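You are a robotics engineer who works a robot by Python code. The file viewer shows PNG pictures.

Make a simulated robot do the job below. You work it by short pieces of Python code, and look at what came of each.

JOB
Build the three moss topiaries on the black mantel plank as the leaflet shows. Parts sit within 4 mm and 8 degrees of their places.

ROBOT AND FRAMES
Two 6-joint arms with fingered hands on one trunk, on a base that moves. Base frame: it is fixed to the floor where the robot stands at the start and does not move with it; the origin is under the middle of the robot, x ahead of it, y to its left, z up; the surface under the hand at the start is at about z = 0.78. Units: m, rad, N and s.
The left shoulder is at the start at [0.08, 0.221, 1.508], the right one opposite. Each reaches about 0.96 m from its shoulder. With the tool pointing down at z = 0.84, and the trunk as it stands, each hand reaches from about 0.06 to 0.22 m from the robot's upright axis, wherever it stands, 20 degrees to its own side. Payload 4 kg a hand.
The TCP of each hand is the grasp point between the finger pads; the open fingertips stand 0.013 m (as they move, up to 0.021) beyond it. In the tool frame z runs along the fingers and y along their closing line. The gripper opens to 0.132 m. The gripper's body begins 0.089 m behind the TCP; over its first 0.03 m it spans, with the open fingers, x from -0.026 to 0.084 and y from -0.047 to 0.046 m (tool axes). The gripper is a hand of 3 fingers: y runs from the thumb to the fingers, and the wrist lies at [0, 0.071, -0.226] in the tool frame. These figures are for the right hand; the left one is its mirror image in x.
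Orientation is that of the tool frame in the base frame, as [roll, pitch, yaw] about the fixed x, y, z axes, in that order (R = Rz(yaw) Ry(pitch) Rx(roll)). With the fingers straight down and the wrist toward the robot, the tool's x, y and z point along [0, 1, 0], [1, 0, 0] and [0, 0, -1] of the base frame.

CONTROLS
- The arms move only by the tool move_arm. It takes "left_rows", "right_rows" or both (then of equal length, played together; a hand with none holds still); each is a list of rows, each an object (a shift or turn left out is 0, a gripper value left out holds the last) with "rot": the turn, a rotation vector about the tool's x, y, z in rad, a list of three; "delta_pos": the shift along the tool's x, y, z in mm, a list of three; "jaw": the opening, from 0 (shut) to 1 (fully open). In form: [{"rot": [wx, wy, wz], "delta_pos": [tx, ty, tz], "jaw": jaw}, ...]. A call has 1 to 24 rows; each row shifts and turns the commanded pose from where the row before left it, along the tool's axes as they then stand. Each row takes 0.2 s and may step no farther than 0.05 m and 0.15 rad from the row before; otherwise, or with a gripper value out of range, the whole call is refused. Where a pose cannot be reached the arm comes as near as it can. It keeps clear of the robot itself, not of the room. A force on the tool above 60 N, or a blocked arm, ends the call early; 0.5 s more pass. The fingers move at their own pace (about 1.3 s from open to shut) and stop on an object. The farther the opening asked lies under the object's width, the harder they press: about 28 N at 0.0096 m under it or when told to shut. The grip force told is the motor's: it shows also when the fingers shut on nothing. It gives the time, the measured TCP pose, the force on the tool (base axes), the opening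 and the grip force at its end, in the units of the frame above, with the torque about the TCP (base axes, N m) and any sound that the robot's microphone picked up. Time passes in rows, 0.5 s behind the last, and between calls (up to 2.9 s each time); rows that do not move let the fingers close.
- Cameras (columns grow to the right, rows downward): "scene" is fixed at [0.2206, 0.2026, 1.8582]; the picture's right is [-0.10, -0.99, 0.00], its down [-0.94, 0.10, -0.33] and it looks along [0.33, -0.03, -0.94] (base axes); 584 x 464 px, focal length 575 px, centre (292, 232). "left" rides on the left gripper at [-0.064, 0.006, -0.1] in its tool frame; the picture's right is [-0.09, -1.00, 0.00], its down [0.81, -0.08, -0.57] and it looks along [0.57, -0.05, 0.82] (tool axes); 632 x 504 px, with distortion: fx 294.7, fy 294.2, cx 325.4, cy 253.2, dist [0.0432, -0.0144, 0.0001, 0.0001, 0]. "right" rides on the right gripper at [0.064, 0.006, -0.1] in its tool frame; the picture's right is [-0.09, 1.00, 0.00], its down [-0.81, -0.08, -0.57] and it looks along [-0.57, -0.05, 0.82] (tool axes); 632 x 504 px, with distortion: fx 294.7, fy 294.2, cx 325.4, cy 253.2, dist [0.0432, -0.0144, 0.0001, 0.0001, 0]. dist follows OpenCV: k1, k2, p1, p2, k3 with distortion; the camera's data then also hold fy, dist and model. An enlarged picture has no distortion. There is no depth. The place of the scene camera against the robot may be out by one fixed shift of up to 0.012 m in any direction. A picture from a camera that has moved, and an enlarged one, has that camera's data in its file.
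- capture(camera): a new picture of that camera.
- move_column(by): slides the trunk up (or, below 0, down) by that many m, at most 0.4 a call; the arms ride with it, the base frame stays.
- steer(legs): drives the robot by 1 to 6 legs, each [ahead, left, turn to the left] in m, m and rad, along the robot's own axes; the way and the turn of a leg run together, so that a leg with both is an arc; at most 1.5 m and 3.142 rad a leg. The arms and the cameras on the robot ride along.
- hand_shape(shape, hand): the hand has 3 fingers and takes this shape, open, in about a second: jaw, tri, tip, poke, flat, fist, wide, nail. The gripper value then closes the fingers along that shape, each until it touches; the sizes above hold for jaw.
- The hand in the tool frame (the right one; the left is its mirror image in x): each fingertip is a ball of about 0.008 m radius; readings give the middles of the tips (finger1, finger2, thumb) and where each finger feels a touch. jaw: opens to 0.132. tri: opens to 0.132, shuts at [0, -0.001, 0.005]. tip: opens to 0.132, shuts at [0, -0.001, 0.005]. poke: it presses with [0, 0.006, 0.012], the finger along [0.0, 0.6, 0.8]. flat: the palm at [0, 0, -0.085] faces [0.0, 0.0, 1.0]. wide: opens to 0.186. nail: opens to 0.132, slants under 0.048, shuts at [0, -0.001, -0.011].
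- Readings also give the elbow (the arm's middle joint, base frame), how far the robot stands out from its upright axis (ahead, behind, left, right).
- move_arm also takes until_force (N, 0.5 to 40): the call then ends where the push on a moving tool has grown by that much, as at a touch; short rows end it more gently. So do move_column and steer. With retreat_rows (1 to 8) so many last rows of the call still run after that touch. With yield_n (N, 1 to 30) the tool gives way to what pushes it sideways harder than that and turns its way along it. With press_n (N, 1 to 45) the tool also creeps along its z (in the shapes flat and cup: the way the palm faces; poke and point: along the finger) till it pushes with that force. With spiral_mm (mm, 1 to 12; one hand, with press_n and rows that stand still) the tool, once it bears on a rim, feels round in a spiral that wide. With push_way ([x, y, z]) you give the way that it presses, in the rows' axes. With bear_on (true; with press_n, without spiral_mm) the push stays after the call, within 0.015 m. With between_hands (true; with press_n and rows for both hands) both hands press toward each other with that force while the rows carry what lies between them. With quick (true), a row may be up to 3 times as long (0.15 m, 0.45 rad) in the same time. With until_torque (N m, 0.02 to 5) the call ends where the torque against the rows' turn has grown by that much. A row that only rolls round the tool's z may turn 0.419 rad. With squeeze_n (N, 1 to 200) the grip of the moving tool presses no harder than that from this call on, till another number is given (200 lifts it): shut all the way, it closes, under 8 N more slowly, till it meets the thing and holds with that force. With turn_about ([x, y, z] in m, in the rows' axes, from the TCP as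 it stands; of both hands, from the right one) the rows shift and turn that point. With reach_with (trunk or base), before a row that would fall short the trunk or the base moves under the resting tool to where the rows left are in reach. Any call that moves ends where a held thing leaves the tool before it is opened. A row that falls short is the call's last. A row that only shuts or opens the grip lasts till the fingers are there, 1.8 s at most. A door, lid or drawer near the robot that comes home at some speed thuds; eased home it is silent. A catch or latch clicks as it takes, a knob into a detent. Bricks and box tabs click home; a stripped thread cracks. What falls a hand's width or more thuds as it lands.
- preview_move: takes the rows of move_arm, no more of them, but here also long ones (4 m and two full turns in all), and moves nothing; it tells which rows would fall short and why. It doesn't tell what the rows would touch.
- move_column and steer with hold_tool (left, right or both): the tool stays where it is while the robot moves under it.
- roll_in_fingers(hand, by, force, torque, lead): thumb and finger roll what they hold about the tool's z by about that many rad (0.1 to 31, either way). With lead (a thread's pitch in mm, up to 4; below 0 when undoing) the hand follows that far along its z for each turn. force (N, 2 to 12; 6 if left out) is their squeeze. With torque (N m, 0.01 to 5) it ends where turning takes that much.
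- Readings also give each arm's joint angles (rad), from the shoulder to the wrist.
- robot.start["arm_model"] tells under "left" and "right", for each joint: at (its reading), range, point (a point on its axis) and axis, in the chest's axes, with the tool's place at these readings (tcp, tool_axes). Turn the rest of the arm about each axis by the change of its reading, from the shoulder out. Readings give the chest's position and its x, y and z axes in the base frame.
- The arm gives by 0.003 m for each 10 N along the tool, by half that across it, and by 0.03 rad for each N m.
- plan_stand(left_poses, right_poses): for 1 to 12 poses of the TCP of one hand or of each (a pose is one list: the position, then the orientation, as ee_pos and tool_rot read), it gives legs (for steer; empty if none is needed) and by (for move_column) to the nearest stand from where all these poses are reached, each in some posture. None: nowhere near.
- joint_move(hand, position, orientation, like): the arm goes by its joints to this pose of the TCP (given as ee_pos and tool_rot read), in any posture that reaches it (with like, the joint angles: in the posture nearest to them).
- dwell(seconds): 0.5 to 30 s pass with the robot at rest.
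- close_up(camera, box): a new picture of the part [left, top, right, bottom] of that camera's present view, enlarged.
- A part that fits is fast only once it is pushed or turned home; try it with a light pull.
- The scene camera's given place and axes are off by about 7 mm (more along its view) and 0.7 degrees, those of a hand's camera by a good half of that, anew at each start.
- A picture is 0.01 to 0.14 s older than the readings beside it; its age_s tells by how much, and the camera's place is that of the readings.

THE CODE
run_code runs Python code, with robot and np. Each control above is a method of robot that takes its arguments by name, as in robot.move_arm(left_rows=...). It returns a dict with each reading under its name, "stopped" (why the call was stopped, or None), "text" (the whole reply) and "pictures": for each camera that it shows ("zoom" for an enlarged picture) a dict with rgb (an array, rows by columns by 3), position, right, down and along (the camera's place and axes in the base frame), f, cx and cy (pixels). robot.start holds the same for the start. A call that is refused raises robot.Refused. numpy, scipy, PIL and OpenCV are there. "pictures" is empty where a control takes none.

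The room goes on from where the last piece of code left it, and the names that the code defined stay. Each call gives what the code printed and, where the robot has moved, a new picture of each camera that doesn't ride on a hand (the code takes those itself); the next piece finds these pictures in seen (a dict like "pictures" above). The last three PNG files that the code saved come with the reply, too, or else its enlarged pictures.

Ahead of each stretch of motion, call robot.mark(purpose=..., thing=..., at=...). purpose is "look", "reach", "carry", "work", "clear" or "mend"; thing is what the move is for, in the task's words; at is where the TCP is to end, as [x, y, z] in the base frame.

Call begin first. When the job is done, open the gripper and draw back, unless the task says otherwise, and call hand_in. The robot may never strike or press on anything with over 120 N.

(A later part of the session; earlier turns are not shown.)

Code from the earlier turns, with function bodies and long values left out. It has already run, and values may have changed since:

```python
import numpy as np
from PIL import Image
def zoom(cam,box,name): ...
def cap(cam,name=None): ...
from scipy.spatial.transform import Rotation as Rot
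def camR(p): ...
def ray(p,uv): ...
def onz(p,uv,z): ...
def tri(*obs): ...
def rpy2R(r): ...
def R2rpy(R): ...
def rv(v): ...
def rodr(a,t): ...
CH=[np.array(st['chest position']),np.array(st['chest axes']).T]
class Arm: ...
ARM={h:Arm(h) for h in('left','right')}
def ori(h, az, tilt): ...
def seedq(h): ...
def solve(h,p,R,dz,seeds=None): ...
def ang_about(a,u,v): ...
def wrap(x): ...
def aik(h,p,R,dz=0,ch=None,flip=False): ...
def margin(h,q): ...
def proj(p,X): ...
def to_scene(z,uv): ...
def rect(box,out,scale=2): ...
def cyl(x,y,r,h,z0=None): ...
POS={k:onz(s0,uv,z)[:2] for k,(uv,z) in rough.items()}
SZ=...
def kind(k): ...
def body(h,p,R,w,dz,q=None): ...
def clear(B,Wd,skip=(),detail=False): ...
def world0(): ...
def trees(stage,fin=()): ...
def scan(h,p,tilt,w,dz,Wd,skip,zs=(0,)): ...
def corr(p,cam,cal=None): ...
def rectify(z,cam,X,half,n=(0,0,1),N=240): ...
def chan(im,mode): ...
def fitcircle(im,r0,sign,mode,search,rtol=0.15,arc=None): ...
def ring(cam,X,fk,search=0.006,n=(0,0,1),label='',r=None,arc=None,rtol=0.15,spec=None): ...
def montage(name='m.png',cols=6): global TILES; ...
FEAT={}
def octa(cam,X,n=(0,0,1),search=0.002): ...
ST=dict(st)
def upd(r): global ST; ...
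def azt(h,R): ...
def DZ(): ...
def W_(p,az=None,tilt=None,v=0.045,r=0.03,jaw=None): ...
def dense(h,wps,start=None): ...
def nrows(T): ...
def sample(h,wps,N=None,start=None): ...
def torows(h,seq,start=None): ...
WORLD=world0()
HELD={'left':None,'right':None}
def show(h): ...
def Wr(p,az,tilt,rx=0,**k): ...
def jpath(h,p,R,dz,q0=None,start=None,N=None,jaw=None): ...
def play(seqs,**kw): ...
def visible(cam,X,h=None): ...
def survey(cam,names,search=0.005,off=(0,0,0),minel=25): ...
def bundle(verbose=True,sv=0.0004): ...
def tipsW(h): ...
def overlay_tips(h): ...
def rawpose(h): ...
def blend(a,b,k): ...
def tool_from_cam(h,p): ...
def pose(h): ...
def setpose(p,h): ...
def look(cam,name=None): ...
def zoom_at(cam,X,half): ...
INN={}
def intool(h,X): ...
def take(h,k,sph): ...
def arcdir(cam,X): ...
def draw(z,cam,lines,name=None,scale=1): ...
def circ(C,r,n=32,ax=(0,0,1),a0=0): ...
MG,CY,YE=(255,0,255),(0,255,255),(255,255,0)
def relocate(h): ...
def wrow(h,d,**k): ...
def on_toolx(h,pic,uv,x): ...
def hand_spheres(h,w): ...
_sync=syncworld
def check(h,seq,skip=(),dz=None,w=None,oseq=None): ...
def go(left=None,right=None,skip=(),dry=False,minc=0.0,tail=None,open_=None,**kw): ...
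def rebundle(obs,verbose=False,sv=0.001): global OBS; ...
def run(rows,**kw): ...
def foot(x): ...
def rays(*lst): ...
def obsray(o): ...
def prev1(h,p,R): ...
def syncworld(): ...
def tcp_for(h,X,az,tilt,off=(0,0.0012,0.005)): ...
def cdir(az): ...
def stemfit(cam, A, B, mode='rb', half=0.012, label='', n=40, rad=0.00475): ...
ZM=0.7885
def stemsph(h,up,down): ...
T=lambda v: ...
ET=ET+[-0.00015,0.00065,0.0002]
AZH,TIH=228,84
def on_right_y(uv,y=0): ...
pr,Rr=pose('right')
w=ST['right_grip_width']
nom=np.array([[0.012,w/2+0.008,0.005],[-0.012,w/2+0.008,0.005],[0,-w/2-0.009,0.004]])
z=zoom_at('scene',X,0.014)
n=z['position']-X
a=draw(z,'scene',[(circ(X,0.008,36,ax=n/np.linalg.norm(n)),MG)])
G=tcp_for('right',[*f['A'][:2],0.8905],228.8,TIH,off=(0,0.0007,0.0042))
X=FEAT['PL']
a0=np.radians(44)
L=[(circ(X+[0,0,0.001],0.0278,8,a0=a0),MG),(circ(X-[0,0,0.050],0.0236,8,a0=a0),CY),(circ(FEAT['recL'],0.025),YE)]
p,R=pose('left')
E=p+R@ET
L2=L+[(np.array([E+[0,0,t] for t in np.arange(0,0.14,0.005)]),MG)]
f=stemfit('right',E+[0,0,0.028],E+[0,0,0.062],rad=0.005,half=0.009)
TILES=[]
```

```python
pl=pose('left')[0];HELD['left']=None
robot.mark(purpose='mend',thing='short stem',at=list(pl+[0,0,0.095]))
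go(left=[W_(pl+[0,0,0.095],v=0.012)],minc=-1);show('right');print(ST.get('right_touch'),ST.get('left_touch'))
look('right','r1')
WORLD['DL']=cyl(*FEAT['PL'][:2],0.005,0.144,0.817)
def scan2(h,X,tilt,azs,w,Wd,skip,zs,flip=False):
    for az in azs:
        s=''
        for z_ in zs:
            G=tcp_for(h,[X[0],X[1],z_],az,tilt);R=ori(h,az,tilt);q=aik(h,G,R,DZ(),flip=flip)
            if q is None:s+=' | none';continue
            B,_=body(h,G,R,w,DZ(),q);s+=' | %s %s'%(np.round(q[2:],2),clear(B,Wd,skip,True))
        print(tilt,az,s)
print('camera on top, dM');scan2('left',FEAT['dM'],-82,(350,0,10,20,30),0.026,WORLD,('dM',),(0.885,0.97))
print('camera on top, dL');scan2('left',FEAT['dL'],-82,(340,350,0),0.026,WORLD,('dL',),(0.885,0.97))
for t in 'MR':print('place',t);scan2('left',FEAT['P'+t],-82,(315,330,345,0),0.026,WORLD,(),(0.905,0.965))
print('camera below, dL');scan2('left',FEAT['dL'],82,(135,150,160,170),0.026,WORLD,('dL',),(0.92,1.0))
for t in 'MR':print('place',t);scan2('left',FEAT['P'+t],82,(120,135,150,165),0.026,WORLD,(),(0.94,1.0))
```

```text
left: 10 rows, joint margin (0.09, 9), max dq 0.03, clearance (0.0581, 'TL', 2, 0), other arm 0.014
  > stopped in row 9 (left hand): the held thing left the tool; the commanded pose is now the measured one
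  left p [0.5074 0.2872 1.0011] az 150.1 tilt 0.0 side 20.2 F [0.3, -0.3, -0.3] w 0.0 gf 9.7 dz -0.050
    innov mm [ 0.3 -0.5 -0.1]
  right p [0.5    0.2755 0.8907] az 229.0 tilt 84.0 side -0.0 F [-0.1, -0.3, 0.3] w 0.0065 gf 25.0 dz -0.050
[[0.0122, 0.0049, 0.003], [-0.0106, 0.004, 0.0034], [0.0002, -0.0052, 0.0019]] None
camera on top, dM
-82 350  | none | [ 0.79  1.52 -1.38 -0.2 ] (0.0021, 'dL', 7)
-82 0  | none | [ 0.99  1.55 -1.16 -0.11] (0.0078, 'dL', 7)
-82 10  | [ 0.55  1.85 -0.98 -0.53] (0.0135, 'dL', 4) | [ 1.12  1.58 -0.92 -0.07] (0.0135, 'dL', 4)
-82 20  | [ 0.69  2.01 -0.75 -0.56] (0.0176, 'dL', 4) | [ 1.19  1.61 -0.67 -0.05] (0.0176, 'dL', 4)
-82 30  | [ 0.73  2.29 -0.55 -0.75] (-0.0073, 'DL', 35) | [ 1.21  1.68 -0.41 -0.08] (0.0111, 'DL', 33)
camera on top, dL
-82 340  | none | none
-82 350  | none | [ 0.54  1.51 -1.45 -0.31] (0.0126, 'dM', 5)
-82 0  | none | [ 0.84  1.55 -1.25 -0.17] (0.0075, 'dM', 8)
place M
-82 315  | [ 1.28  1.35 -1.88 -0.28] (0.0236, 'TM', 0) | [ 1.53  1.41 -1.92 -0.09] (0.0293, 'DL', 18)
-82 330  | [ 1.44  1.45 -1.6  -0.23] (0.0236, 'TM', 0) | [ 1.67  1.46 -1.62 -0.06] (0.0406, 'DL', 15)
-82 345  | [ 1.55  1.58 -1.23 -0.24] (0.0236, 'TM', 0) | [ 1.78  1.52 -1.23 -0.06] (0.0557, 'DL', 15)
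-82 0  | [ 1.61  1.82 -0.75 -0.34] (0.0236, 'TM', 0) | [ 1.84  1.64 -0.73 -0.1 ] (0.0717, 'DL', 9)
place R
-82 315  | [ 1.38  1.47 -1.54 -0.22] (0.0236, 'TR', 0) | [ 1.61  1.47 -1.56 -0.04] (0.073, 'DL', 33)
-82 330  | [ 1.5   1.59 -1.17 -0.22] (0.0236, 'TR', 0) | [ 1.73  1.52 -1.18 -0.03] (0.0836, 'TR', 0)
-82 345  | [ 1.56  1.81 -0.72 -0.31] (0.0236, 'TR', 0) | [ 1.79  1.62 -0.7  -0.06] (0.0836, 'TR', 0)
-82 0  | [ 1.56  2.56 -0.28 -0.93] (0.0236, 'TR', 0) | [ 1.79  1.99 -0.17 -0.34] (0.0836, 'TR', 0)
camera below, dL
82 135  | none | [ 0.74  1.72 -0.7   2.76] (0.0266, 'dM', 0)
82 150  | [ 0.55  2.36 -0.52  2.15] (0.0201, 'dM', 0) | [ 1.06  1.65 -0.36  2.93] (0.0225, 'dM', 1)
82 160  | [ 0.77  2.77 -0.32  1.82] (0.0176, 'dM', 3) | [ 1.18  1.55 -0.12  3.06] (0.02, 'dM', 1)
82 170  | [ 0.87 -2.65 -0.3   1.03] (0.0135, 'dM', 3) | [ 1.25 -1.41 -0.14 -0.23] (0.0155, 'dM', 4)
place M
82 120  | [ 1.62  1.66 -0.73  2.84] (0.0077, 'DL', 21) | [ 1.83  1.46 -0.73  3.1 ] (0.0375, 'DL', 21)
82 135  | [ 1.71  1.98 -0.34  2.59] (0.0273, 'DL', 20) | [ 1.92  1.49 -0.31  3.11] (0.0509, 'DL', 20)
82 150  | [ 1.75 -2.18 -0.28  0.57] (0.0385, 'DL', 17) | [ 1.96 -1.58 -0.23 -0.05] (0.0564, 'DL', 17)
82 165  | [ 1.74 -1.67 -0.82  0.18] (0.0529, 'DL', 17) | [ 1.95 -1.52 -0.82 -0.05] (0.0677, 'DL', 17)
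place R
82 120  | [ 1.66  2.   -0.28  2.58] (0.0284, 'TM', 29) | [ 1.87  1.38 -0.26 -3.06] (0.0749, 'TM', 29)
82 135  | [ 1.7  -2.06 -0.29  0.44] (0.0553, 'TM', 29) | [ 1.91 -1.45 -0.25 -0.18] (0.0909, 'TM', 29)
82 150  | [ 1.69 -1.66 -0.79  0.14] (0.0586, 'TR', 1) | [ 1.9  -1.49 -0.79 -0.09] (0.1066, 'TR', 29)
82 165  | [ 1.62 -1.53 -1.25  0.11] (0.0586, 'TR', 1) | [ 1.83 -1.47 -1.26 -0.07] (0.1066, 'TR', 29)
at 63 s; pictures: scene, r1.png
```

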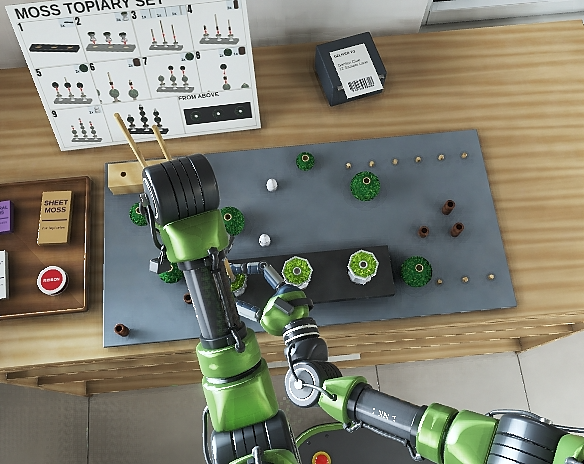

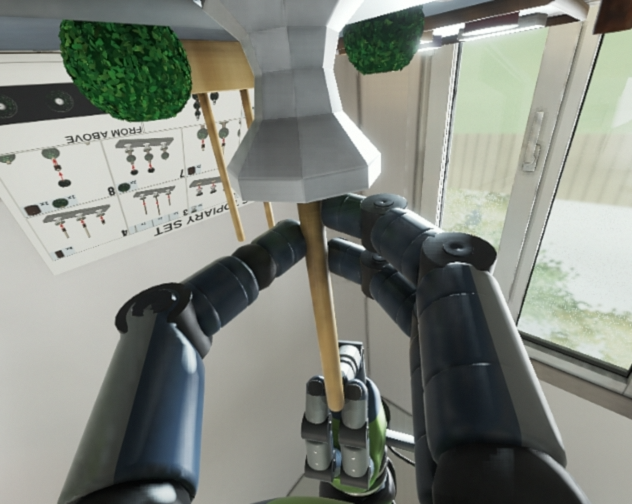

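```python
robot.mark(purpose='mend',thing='short stem',at=list(pose('right')[0]))
d=-cdir(229)*1.8
r=run({'left':[wrow('left',[0,0,10]),wrow('left',[0,0,14]),wrow('left',[0,0,4],jaw=0.2)],'right':[wrow('right',[d[0],d[1],-1.5]),wrow('right',[0,0,-2]),{'jaw':0.22}]});show('left');show('right')
look('right','r1');look('left','l1')
ims=[draw(zoom_at('right',[*FEAT['PL'][:2],0.95],0.03),'right',[(circ([*FEAT['PL'][:2],z_],0.005,16),MG) for z_ in(0.94,0.95,0.96,0.97)]),draw(zoom_at('left',FEAT['PL']+[0,0,0.03],0.05),'left',L)]
Image.fromarray(np.hstack(ims)).save('b.png')
```

```text
left p [0.5075 0.2871 1.0292] az 150.1 tilt 0.0 side 20.2 F [0.3, -0.3, 0.3] w 0.0249 gf 0.1 dz -0.050
  right p [0.5012 0.2768 0.8871] az 229.1 tilt 84.0 side -0.0 F [0.4, 1.0, -0.9] w 0.0141 gf 0.1 dz -0.050
at 64 s; pictures: scene, r1.png, l1.png, b.png
```

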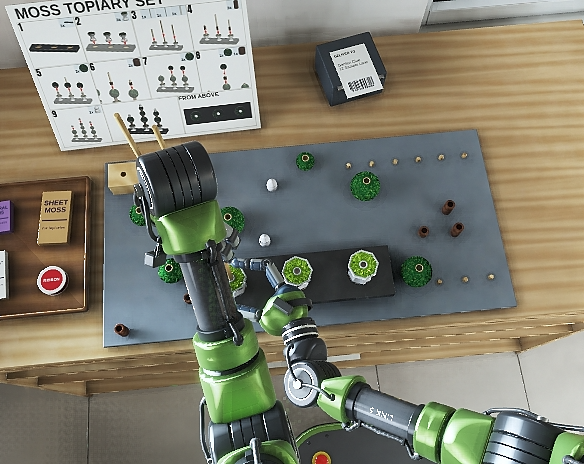

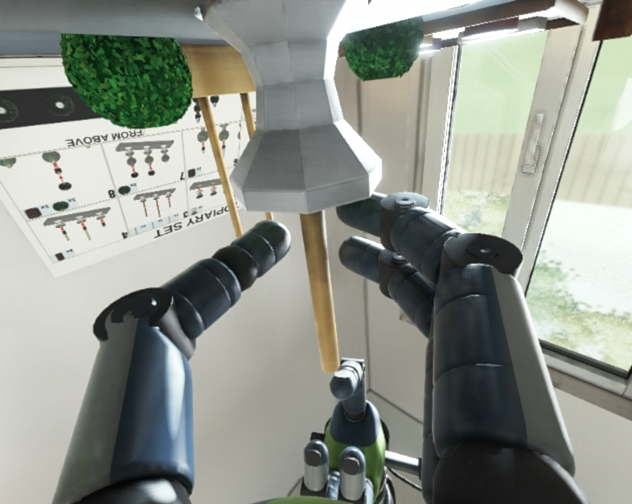

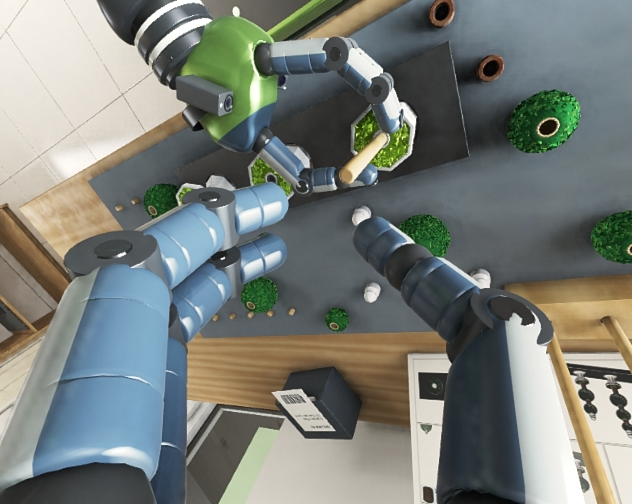

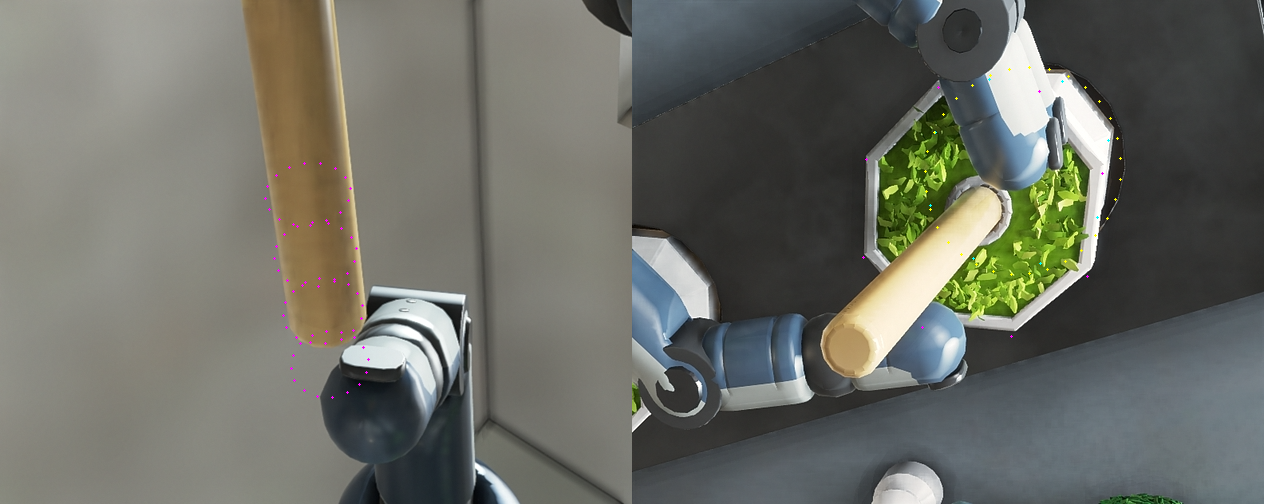

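```python
TOP={'L':np.r_[FEAT['PL'][:2],0.962]}
WORLD['DL']=cyl(*FEAT['PL'][:2],0.006,0.145,0.817)
def jvia(h,goals,N=None,jaw=None):
    # smooth joint-space path through via poses
    from scipy.interpolate import CubicSpline
    A=ARM[h];dz=DZ();ch=CH[0]+[0,0,dz];p0,R0=pose(h);Q=[aik(h,p0,R0,dz)]+[aik(h,p,R,dz) for p,R in goals];Q=np.array(Q)
    s=np.r_[0,np.cumsum(np.linalg.norm(np.diff(Q,axis=0)*[2,2,2,1,1,1],axis=1)**0.7)];s/=s[-1];cs=CubicSpline(s,Q,bc_type='natural')
    f0=A.fk(Q[0],ch);f1=A.fk(Q[-1],ch);e0=p0-f0[0];e1=goals[-1][0]-f1[0];r0=Rot.from_matrix(f0[1].T@R0).as_rotvec();r1=Rot.from_matrix(f1[1].T@goals[-1][1]).as_rotvec()
    def at(t):
        f=A.fk(cs(t),ch);return f[0]+e0*(1-t)+e1*t,f[1]@rv(r0*(1-t)+r1*t)
    ts=np.linspace(0,1,150);F=[at(t) for t in ts]
    T=np.r_[0,np.cumsum([max(np.linalg.norm(b[0]-a[0])/0.045,np.linalg.norm(Rot.from_matrix(a[1].T@b[1]).as_rotvec())/0.14) for a,b in zip(F,F[1:])])]
    N=N or nrows(T);w=np.ones(N);w[0]=0.55;w[-2]=0.7;w[-1]=0.3
    return [at(np.interp(x,T,ts))+(jaw if i==0 else None,) for i,x in enumerate(np.cumsum(w)/w.sum()*T[-1])]
def runseq(seqs,skip=(),dry=False,**kw):
    cs=[check(h,s,skip,oseq=seqs.get('left' if h=='right' else 'right')) for h,s in seqs.items()]
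    rows={h:torows(h,s) for h,s in seqs.items()};N=len(list(rows.values())[0])
    t=robot.preview_move(**{h+'_rows':r[:24] for h,r in rows.items()})['text'];print('  preview:',t.split('\n')[0][:300])
    if dry:return
    assert 'every row is in reach' in t and min(c[1] for c in cs)>0 and min(c[2] for c in cs)>0.005
    n=int(np.ceil(N/np.ceil(N/24)))
    for i in range(0,N,n):
        r=run({h:x[i:i+n] for h,x in rows.items()},**kw)
        if r['stopped']:break
    for h in seqs:show(h);print('    innov mm',np.round(INN[h],1))
AZT,TIT=15,-82
GM=tcp_for('left',[*FEAT['dM'][:2],0.887],AZT,TIT,off=(0,0.0008,0.004));Rt=ori('left',AZT,TIT)
sL=jvia('left',[(np.array([0.65,0.37,1.0]),ori('left',5,-78)),(GM-cdir(AZT)*0.035+[0,0,0.008],Rt)],jaw=0.022)
for a,b,_ in sL[::2]:print(a,b[:,2])
pr=pose('right')[0];Y=FEAT['slR1']
wR=[W_(pr+cdir(229)*0.04+[0,0,0.012],v=0.012,r=0.02),W_([0.45,0.12,0.975],226,72,r=0.05,v=0.03),W_([0.53,-0.08,0.96],216,45,r=0.05,v=0.03),W_([Y[0]-0.01,Y[1],0.885],208,30,jaw=0.034,v=0.03)]
sR=sample('right',wR,len(sL));print(nrows(dense('right',wR)[1]),len(sL))
runseq({'left':sL,'right':sR},dry=True)
```

```text
[0.5137 0.2819 1.0254] [-0.1248 -0.3462 -0.9298]
[0.5364 0.2644 1.0176] [ 0.048  -0.4954 -0.8673]
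[0.5582 0.2514 1.0175] [ 0.2201 -0.6043 -0.7657]
[0.5785 0.2441 1.0229] [ 0.3848 -0.666  -0.639 ]
[0.5966 0.2432 1.0315] [ 0.5359 -0.6786 -0.5023]
[0.6121 0.2485 1.0411] [ 0.6687 -0.645  -0.3698]
[0.6245 0.2592 1.0496] [ 0.7795 -0.5725 -0.2541]
[0.6338 0.2742 1.0555] [ 0.8664 -0.4714 -0.1647]
[0.6399 0.2918 1.0576] [ 0.9291 -0.354  -0.1072]
[0.6434 0.3106 1.0552] [ 0.9689 -0.2332 -0.0834]
[0.6447 0.329  1.0481] [ 0.9885 -0.121  -0.0909]
[0.645  0.3458 1.0363] [ 0.992  -0.0271 -0.1233]
[0.646  0.3603 1.0191] [ 0.9843  0.0437 -0.1707]
[0.6527 0.3727 0.9921] [ 0.9714  0.0977 -0.2166]
[0.691  0.3759 0.926 ] [ 0.9608  0.2084 -0.1831]
[0.7079 0.3649 0.8956] [ 0.9565  0.2563 -0.1392]
21 31
  left: 31 rows, joint margin (0.09, 0), max dq 0.25, clearance (0.0241, 'dM', 1, 30), other arm 0.103
  right: 31 rows, joint margin (0.55, 21), max dq 0.13, clearance (0.0008, 'DL', 1, 0), other arm 0.097
  preview: every row is in reach
at 64 s; pictures: scene
```

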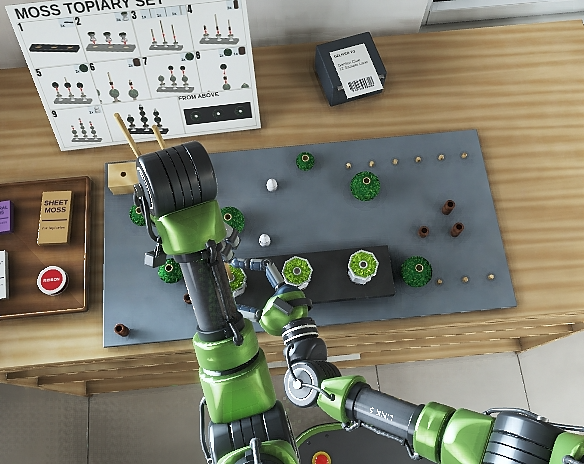

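```python
def cart(h,pts,Rg,N,frac=0.85,jaw=None,bias=(0,0,0)):
    p0,R0=pose(h);S,T,_=dense(h,[W_(p,r=0.05) for p in pts]);w_=Rot.from_matrix(Rg@R0.T).as_rotvec()
    w=np.ones(N);w[0]=0.55;w[-2]=0.7;w[-1]=0.3;out=[]
    for i,u in enumerate(np.cumsum(w)/w.sum()):
        s=min(u/frac,1);out.append((np.array([np.interp(u*T[-1],T,S[:,j]) for j in range(3)]),rv(np.array(bias)*np.sin(np.pi*s))@rv(w_*s)@R0,jaw if i==0 else None))
    return out
print(np.linalg.norm(Rot.from_matrix(Rt@pose('left')[1].T).as_rotvec()))
for bias in((0,0,0),(0,-0.2,0),(0,-0.35,0)):
    s2=cart('left',[[0.66,0.33,1.03],[0.68,0.355,0.97],GM-cdir(AZT)*0.035+[0,0,0.008]],Rt,24,0.95,0.022,bias)
    check('left',s2);print(max(np.linalg.norm(r_['rot']) for r_ in torows('left',s2)),[round(float(margin('left',aik('left',a,b,DZ()))),2) for a,b,_ in s2])
```

```text
2.784811383513364
  left: 24 rows, joint margin (-0.1, 10), max dq 6.20, clearance (-0.0015, 'DL', 31, 19), other arm 0.023
0.12999685611583073 [0.11, 0.19, 0.26, 0.34, 0.27, 0.2, 0.13, 0.06, -0.01, -0.09, -0.1, -0.0, 0.12, 0.28, 0.52, 0.96, 1.02, 1.1, 1.19, 1.15, 1.11, 0.98, 0.92, 0.89]
  left: 24 rows, joint margin (-0.11, 13), max dq 6.20, clearance (-0.0116, 'DL', 31, 18), other arm 0.021
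0.1392196114058648 [0.12, 0.22, 0.32, 0.38, 0.33, 0.28, 0.23, 0.18, 0.13, 0.08, 0.03, -0.02, -0.09, -0.11, 0.08, 1.02, 0.95, 0.92, 0.95, 1.0, 1.05, 0.98, 0.92, 0.89]
  left: 24 rows, joint margin (-0.06, 15), max dq 5.37, clearance (-0.0181, 'DL', 32, 17), other arm 0.015
0.1494785717084559 [0.13, 0.24, 0.36, 0.41, 0.37, 0.34, 0.32, 0.3, 0.29, 0.28, 0.29, 0.33, 0.43, 0.7, 0.42, -0.06, 0.36, 0.59, 0.76, 0.89, 1.01, 0.98, 0.92, 0.89]
at 64 s; pictures: none, as the robot has not moved
```

```python
ST['right_grip_width']=0.029
sL=jvia('left',[(np.array([0.655,0.365,1.0]),ori('left',6,-78))],jaw=0.022);print(len(sL))
if len(sL)>24: sL=jvia('left',[(np.array([0.65,0.355,1.015]),ori('left',0,-75))],jaw=0.022);print(len(sL))
sR=sample('right',wR,len(sL))
runseq({'left':sL,'right':sR},dry=True);print(max(np.linalg.norm(r_['rot']) for r_ in torows('left',sL)))
```

```text
28
27
  left: 27 rows, joint margin (0.09, 0), max dq 0.13, clearance (0.0439, 'DL', 2, 1), other arm 0.100
  right: 27 rows, joint margin (0.55, 18), max dq 0.15, clearance (0.0065, 'TL', 0, 0), other arm 0.099
  preview: every row is in reach
0.1377876133765296
at 64 s; pictures: scene
```

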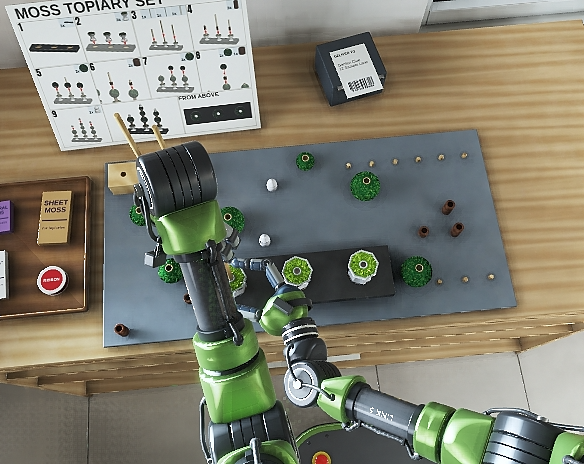

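```python
a,b,_=sL[21];s1=jvia('left',[(a,b)],jaw=0.022);print(len(s1))
robot.mark(purpose='reach',thing='middle-length stem',at=list(GM))
runseq({'left':s1,'right':sample('right',wR,len(s1))})
s2=jvia('left',[(np.array([0.66,0.372,0.985]),ori('left',6,-78)),(GM-cdir(AZT)*0.035+[0,0,0.008],Rt)])
runseq({'left':s2})
look('left','l1');look('scene')
obL=survey('left',['mbB','lbA'],0.003,minel=15)
for k in('dM','dL'):
    f=stemfit('left',[*FEAT[k][:2],0.84],[*FEAT[k][:2],0.875 if k=='dM' else 0.86],label=k,rad=0.005);print(k,f['A'],f['B'],f['r'],intool('left',f['A']))
    f=stemfit('scene',[*FEAT[k][:2],0.90],[*FEAT[k][:2],0.99],label=k,rad=0.005);print(k,f['A'],f['B'],f['r'])
montage('a.png')
```

```text
23
  left: 23 rows, joint margin (0.09, 0), max dq 0.13, clearance (0.0439, 'DL', 2, 1), other arm 0.100
  right: 23 rows, joint margin (0.55, 15), max dq 0.17, clearance (0.0068, 'TL', 0, 0), other arm 0.100
  preview: every row is in reach
  left p [0.6605 0.3235 1.04  ] az 275.3 tilt -60.9 side 28.1 F [0.0, 0.1, 1.1] w 0.0222 gf 0.1 dz -0.051
    innov mm [-1.3 -1.   1.7]
  right p [ 0.6005 -0.1538  0.8843] az 207.9 tilt 30.0 side 0.1 F [0.7, -0.8, 0.1] w 0.0341 gf 0.0 dz -0.051
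    innov mm [-1.9 -1.1 -2.4]
  left: 9 rows, joint margin (0.68, 0), max dq 0.21, clearance (0.0242, 'dM', 1, 8), other arm 0.326
  preview: every row is in reach
  left p [0.7082 0.3647 0.8963] az 14.7 tilt -82.1 side 0.0 F [0.0, 0.1, 0.0] w 0.0222 gf 0.1 dz -0.051
    innov mm [ 1.3 -1.1  2.8]
  left mbB [0.6656 0.444  0.8295] d [ 0.3089 -2.2563] r 7.24 q 0.32
dM [0.7448 0.3778 0.84  ] [0.7448 0.3778 0.875 ] 0.005020919176838774 [50.7411  3.0767 46.3681]
dM [0.7452 0.3762 0.9   ] [0.7452 0.3762 0.99  ] 0.004970711144614817
dL [0.7454 0.4257 0.84  ] [0.7468 0.4235 0.86  ] 0.004087657318522968 [49.0168 49.1463 59.1984]
dL [0.7449 0.4267 0.9   ] [0.7449 0.4267 0.99  ] 0.005071121958500047
at 72 s; pictures: scene, l1.png, a.png
```

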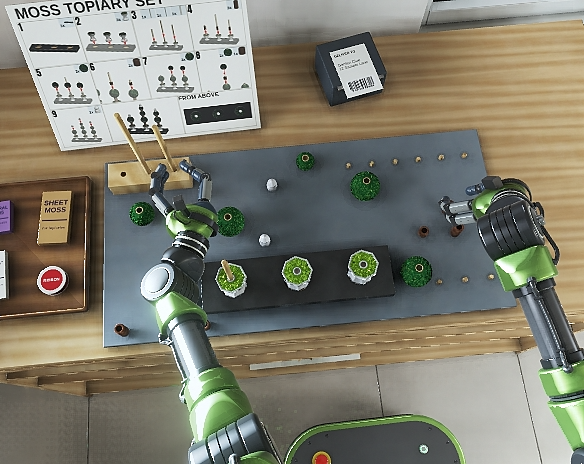

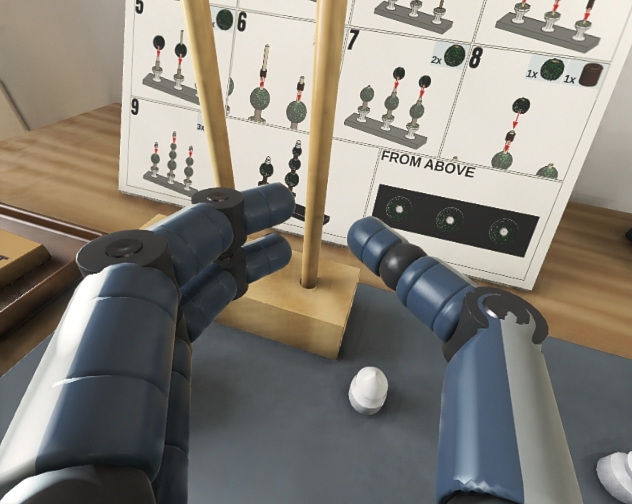

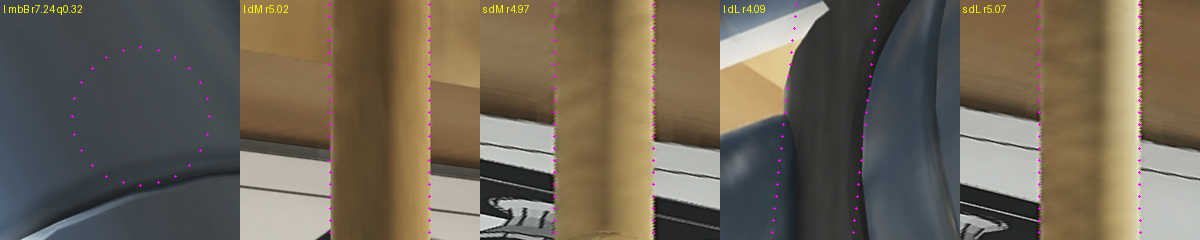

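```python
def nomtips(h):
    w=ST[h+'_grip_width'];p,R=pose(h);return p+np.array([[0.012,w/2+0.008,0.005],[-0.012,w/2+0.008,0.005],[0,-w/2-0.009,0.004]])@R.T
def tips_scene(h,half=0.035):
    T_=nomtips(h);z=zoom_at('scene',T_.mean(0),half);n=z['position']-T_[0];n/=np.linalg.norm(n)
    return draw(z,'scene',[(circ(X,0.008,30,ax=n),MG) for X in T_],scale=1.3)
a=tips_scene('left');b=draw(zoom_at('left',[0.7448,0.3778,0.835],0.02),'left',[(circ([0.7448,0.3778,0.835],0.006,24),MG)],scale=1.3)
Image.fromarray(np.hstack([a[:600],b[:600]])).save('b.png')
```

```text
at 72 s; pictures: b.png
```

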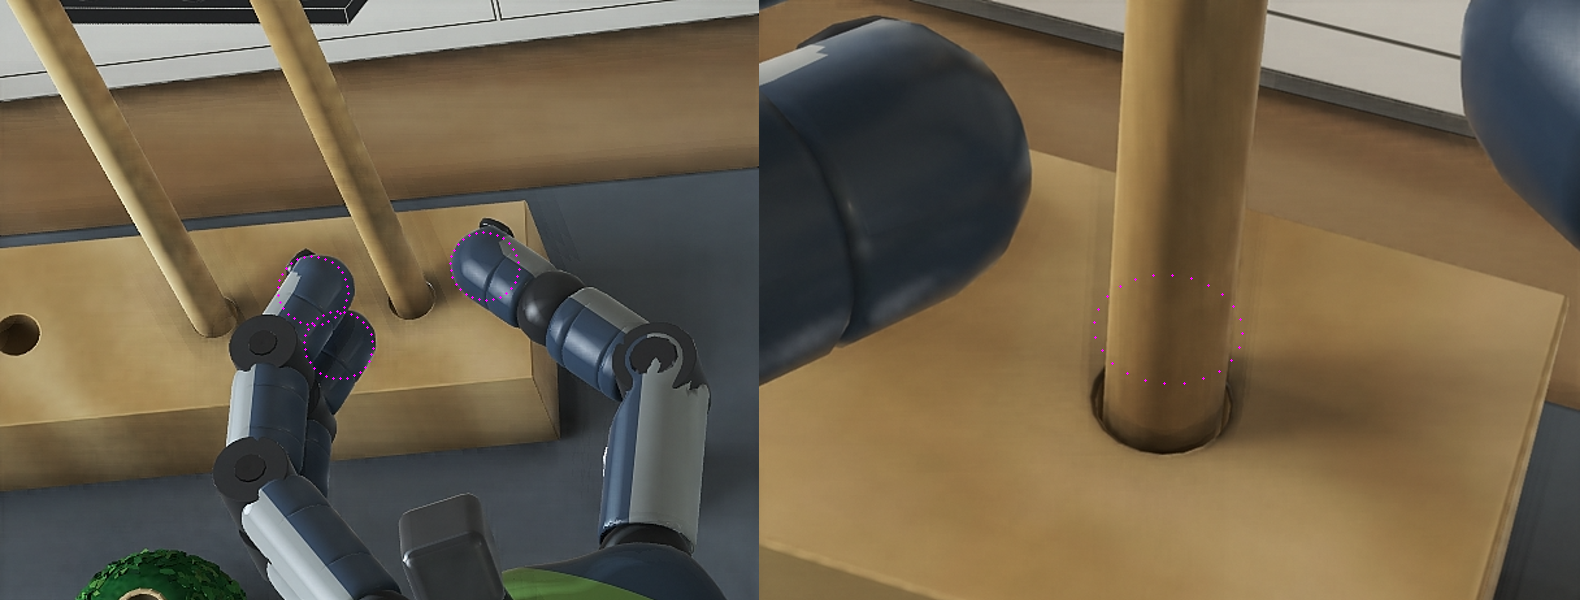

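```python
z1=corr(zoom_at('scene',nomtips('left').mean(0),0.035),'scene');z2=corr(zoom_at('left',[0.7448,0.3778,0.835],0.02),'left')
Xh,e=rays(ray(z1,(411/1.3,299/1.3)),ray(z2,((1163-759)/1.3,404/1.3)));print(Xh,e)
X=np.array([np.clip(Xh[0],0.744,0.747),0.3776,0.887]);GM=tcp_for('left',X,AZT,TIT,off=(0,0.0006,0.004))
go(left=[W_(GM,AZT,TIT,v=0.015)],skip=('dM',),tail=[{'jaw':0}],squeeze_n=12);print(ST['left_fingertips'],ST.get('left_touch'))
look('left','l1');look('scene')
f=stemfit('left',[*X[:2],0.835],[*X[:2],0.95],rad=0.005);print(f['A'],f['B'],f['r'],intool('left',f['A']),intool('left',f['B']))
f=stemfit('scene',[*X[:2],0.92],[*X[:2],0.99],rad=0.005);print(f['A'],f['B'],f['r']);montage('a.png')
```

```text
[0.7472 0.3778 0.823 ] [0.56, 0.56]
  left: 5 rows, joint margin (0.6, 4), max dq 0.09, clearance (0.0132, 'dL', 4, 4), other arm 0.330
  left p [0.7435 0.3759 0.8875] az 14.9 tilt -82.0 side 0.0 F [4.4, -0.2, 1.1] w 0.0037 gf 12.4 dz -0.050
    innov mm [ 2.1 -0.8 -0.4]
[[-0.0119, 0.0061, 0.0036], [0.0118, 0.0087, 0.0052], [0.0003, -0.0087, 0.003]] [[-0.0105, 0.0035, -0.0019], [0.0123, 0.0046, 0.002], [0.0016, -0.0029, -0.0007]]
[0.7469 0.378  0.835 ] [0.7472 0.3765 0.95  ] 0.0053849376213938 [51.5164  1.1348 10.9258] [-62.368   -0.3145  -5.0581]
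[0.7476 0.3758 0.92  ] [0.7478 0.3752 0.99  ] 0.004998609038281479
at 75 s; pictures: scene, l1.png, a.png
```

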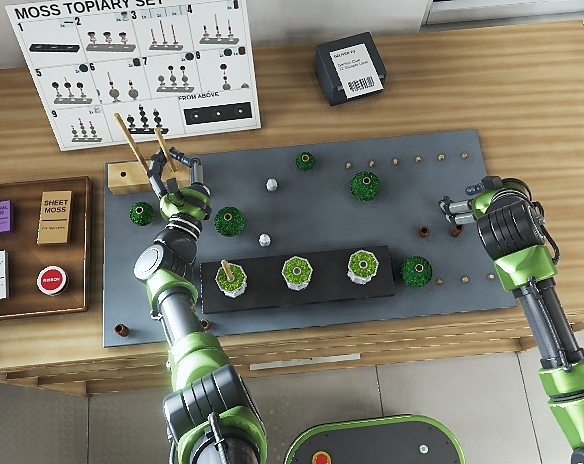

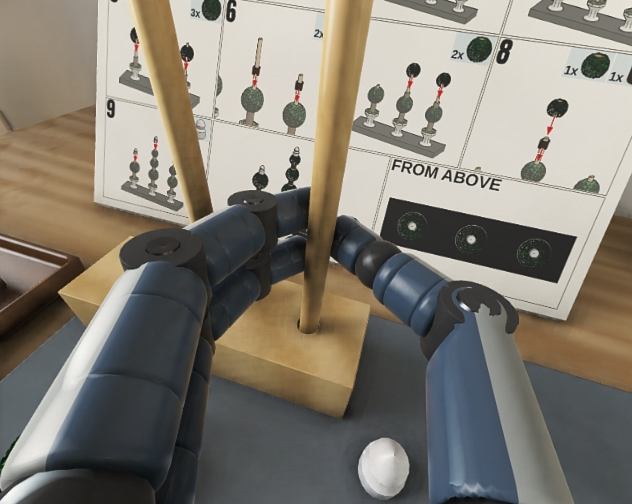

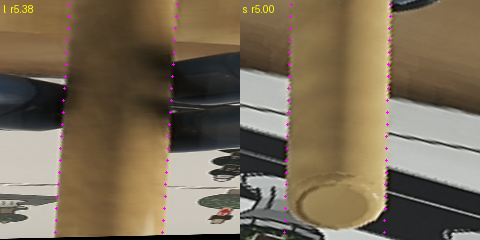

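```python
robot.mark(purpose='mend',thing='middle-length stem',at=list(pose('left')[0]-cdir(AZT)*0.006))
d=-cdir(AZT)*6
r=run({'left':[{'jaw':0.018/0.132},wrow('left',d)]});show('left')
def stem_in_hand(h,X,z0,z1,rt=0.00498):
    f=stemfit(h,[*X[:2],z0],[*X[:2],z1],rad=0.005);M=(f['A']+f['B'])/2;o=f['o'];k=rt/f['r']
    return o+(f['A']-o)*k,o+(f['B']-o)*k,f
look('left','l1');look('scene')
for z0,z1 in((0.83,0.87),(0.87,0.905),(0.905,0.94)):
    A,B,f=stem_in_hand('left',[0.742,0.3776],z0,z1);print((A+B)/2,f['r'],intool('left',(A+B)/2))
o=ring('scene',[0.741,0.376,0.998],'dow',0.007,r=0.0037,rtol=0.05);print(o['C']);montage('a.png')
```

```text
left p [0.7379 0.3744 0.8876] az 14.8 tilt -82.1 side 0.0 F [0.3, -0.2, 0.6] w 0.0176 gf 0.0 dz -0.050
[0.7444 0.3766 0.8474] 0.00486859433882019 [38.8783  0.3403 12.3621]
[0.7424 0.3755 0.8876] 0.004985402842483258 [-0.5965 -0.253   4.5814]
[0.7415 0.3746 0.923 ] 0.005043237291144833 [-35.535   -0.8055  -1.3866]
[0.7453 0.3693 0.998 ]
at 77 s; pictures: scene, l1.png, a.png
```

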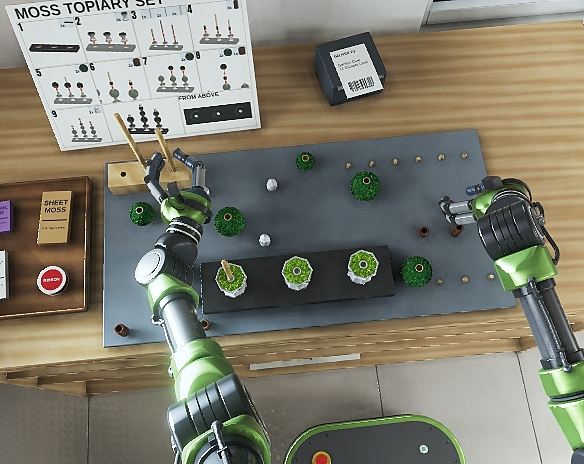

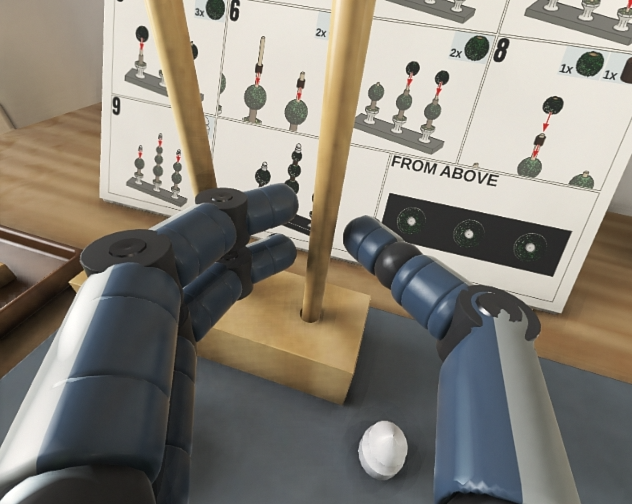

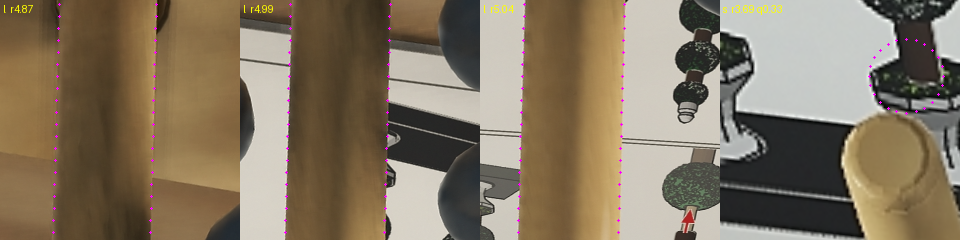

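```python
r=run({'left':[{'delta_pos':[0,-0.6,-1.0]},{'jaw':0}]},squeeze_n=7);show('left');print(ST['left_fingertips'],ST.get('left_touch'))
look('left','l1')
for z0,z1 in((0.83,0.87),(0.905,0.94)):
    A,B,f=stem_in_hand('left',[0.742,0.3756],z0,z1);print((A+B)/2,f['r'],intool('left',(A+B)/2))
montage('a.png')
```

```text
left p [0.7372 0.3737 0.8878] az 14.7 tilt -82.1 side 0.0 F [0.1, 0.3, 1.1] w 0.0048 gf 7.0 dz -0.050
[[-0.0126, 0.0103, 0.0059], [0.0121, 0.0112, 0.0057], [0.0001, -0.0112, 0.0039]] [[-0.0114, 0.0046, 0.0042], [0.0114, 0.0045, 0.0061], [0.0001, -0.0046, 0.0044]]
[0.743  0.3762 0.8486] 0.004920498977466651 [37.8788  0.7765 11.6076]
[0.7403 0.3756 0.9232] 0.005071128790336778 [-35.6223   0.9983  -1.4621]
at 78 s; pictures: scene, l1.png, a.png
```

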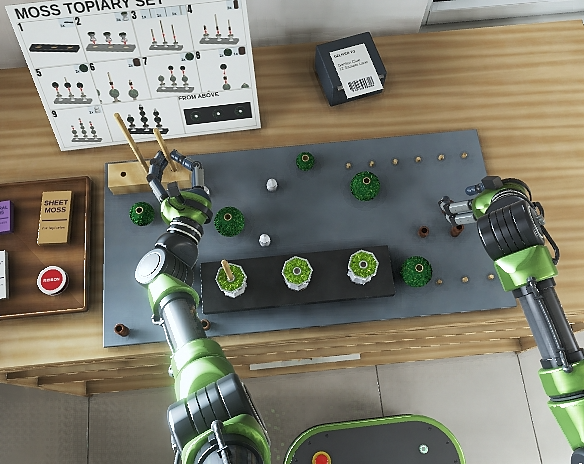

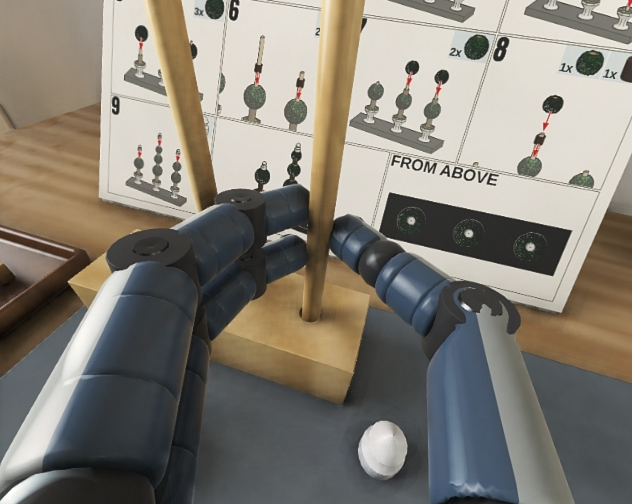

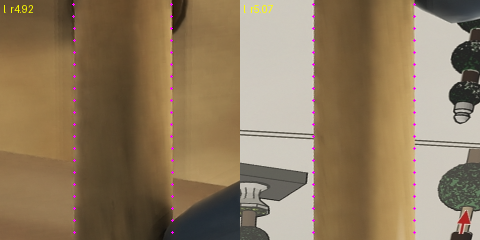

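```python
WORLD['block']=[('box',(0.719,0.345,ZM),(0.772,0.507,0.825))]
_sync3=syncworld
def syncworld():
    b=WORLD['block'];_sync();WORLD['block']=b;c=FEAT['recM'];WORLD['plank']=[('box',(c[0]-0.049,c[1]-0.181,ZM),(c[0]+0.049,c[1]+0.181,0.8105))]
def _sync():
    for k in list(WORLD):
        kd=kind(k)
        if k in FEAT:POS[k]=FEAT[k][:2].copy()
        if kd in('lb','mb','sb'): WORLD[k]=[('sph',(*POS[k],ZM+SZ[kd][1]/2),SZ[kd][0])]
        elif kd: WORLD[k]=cyl(*POS[k],*SZ[kd])
CT=np.array([0,0.0009,0.0049]);AXT=np.array([73.5,-0.2,13.07]);AXT/=np.linalg.norm(AXT)
take('left','dM',[(*(CT+AXT*t),0.005) for t in np.linspace(-0.106,0.088,16)])
pl=pose('left')[0];HP=tcp_for('left',[*FEAT['PR'][:2],0.966],335,-80,off=CT)
robot.mark(purpose='carry',thing='middle-length stem',at=list(HP))
go(left=[W_(pl+[-0.002,0,0.05],r=0.01,v=0.02),W_([0.70,0.33,1.01],10,-80,r=0.04),W_([0.54,0.09,1.005],340,-80,r=0.04),W_(HP,335,-80,v=0.025)],skip=('block','mat'))
print(ST['left_fingertips'],ST.get('left_touch'));look('left','l1');look('scene')
```

```text
left: 16 rows, joint margin (0.73, 0), max dq 0.25, clearance (0.0115, 'TR', 63, 15), other arm 0.136
  left p [0.4951 0.0392 0.9674] az 335.1 tilt -80.0 side -0.0 F [0.2, -0.2, 0.4] w 0.0059 gf 6.5 dz -0.050
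    innov mm [ 0.2 -2.3  1.7]
[[-0.0126, 0.0103, 0.0059], [0.0116, 0.0115, 0.0047], [0.0001, -0.0112, 0.0039]] [[-0.0109, 0.0054, 0.0031], [0.0106, 0.0049, 0.0066], [-0.0003, -0.0037, 0.0039]]
at 82 s; pictures: scene, l1.png
```

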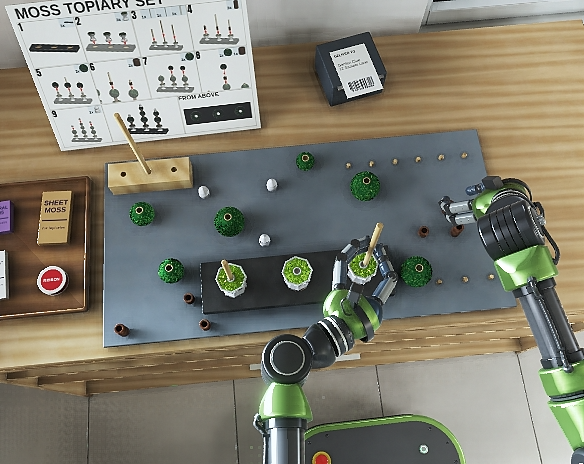

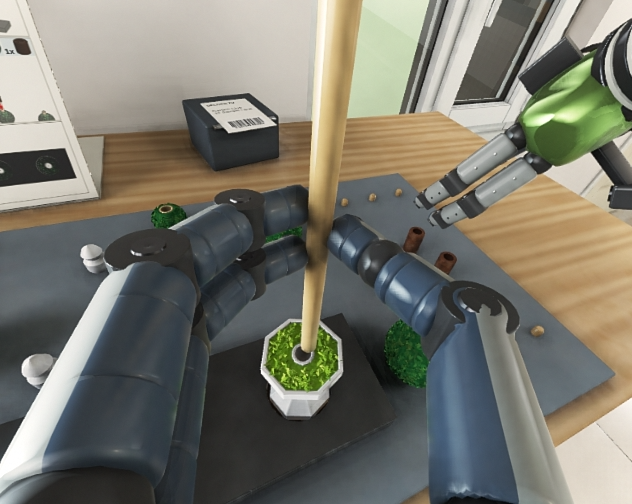

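```python
def stem_report(h,k,up,down):
    p,R=pose(h);ax=R@AXT;C=p+R@CT;E=C+ax*down
    o=ring(h,FEAT[k],'pot',0.004,label=k);print('ring',o['C'],'map',FEAT[k],o['r'],o['q']);hole=o['C']
    pts=[]
    for a,b in((down-0.034,down-0.006),(0.022,0.05),(-0.05,-0.022)):
        f=stemfit(h,C+ax*a,C+ax*b,rad=0.005,half=0.010);M=(f['A']+f['B'])/2;M=f['o']+(M-f['o'])*0.00498/f['r'];pts.append(M);print('stem',M,'r',round(f['r']*1000,3),intool(h,M))
    o=ring('scene',C-ax*up,'dow',0.004,r=0.0037,rtol=0.05);print('top (scene)',o['C'],'pred',C-ax*up,'grip',C)
    montage('a.png')
    L=[(circ(E,0.0038,16),MG),(circ(E+[0,0,0.0012],0.005,16),CY)]
    a=draw(zoom_at(h,E-[0,0,0.004],0.016),h,L+[(circ(hole,0.0075,24),YE)],scale=1.3);b=draw(zoom_at('scene',E,0.02),'scene',L+[(circ(FEAT[k],0.0075,24),YE)],scale=1.3)
    Image.fromarray(np.hstack([a[:600],b[:600]])).save('b.png');print('E',E);return hole,np.array(pts),E
hole,pts,E=stem_report('left','PR',0.111,0.092)
```

```text
ring [0.4999 0.0401 0.8613] map [0.4998 0.0386 0.8613] 0.007513030410749166 0.6777777777777778
stem [0.5007 0.0367 0.8927] r 4.916 [72.6137  0.2956 18.9851]
stem [0.5    0.0375 0.9303] r 4.967 [35.7025  0.719  11.4879]
stem [0.4988 0.0389 1.0033] r 5.061 [-35.8787   1.4919  -2.9295]
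top (scene) [0.497  0.0398 1.0776] pred [0.4999 0.0381 1.0776] grip [0.4998 0.0377 0.9666]
E [0.4998 0.0375 0.8746]
at 82 s; pictures: a.png, b.png
```

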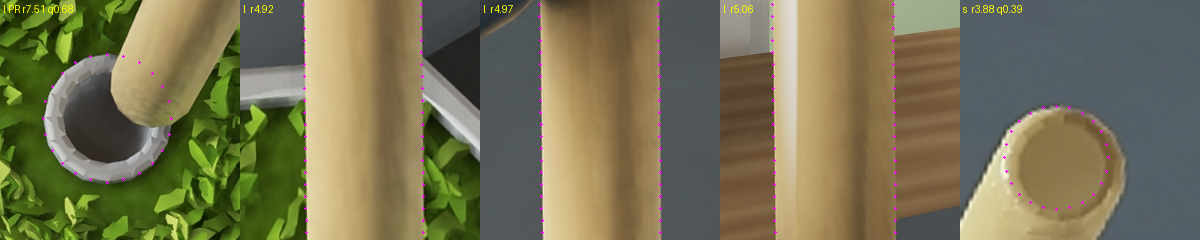

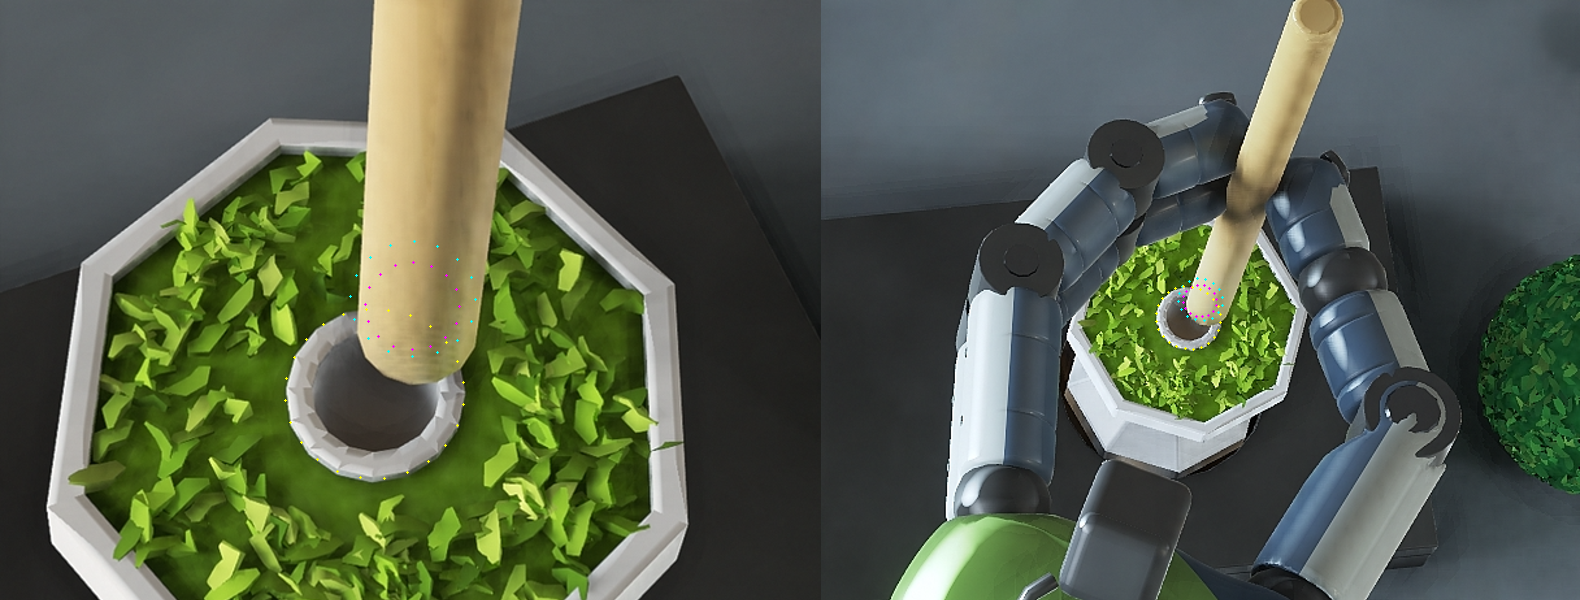

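```python
def align_row(h,pivot,shift,u):
    # turn direction u upright about pivot and shift (m, base axes)
    p,R=pose(h);u=np.array(u,float)/np.linalg.norm(u);Rw=rv(np.cross(u,[0,0,1.]))
    p2=np.array(pivot)+np.array(shift)+Rw@(p-np.array(pivot));R2=Rw@R
    return torows(h,[(p2,R2,None)])[0],R2
def down_rows(R,ds,u=(0,0,1)): return [dict(delta_pos=[float(x) for x in R.T@(-np.array(u,float)*d)]) for d in ds]
row,R2=align_row('left',[0.5011,0.0362,0.8667],[-0.0009,0.0038,0],[-0.018,0.019,1])
robot.mark(purpose='carry',thing='middle-length stem',at=list(pose('left')[0]-[0,0,0.054]))
r=run({'left':[row]+down_rows(R2,[2,2.5,2.5,3]+[5]*8+[2.5,2,1.5,1.5,1.5])},until_force=3);show('left');print(ST.get('left_touch'))
look('left','l1');look('scene');draw(zoom_at('scene',FEAT['PR'],0.04),'scene',[(circ(FEAT['PR']+[0,0,0.001],0.0278,8,a0=np.radians(44)),MG)],'b.png');
```

```text
> stopped in row 18 (left hand): the force on the tool changed by as much as was asked; the commanded pose now lies on the row's line, as far along as the tool got
  left p [0.4966 0.0416 0.9117] az 332.5 tilt -78.6 side 0.5 F [0.7, 0.4, 1.4] w 0.0057 gf 7.3 dz -0.050
[[-0.0109, 0.0053, 0.0032], [0.0116, 0.0054, 0.006], [-0.0008, -0.0049, 0.0041]]
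at 86 s; pictures: scene, l1.png, b.png
```

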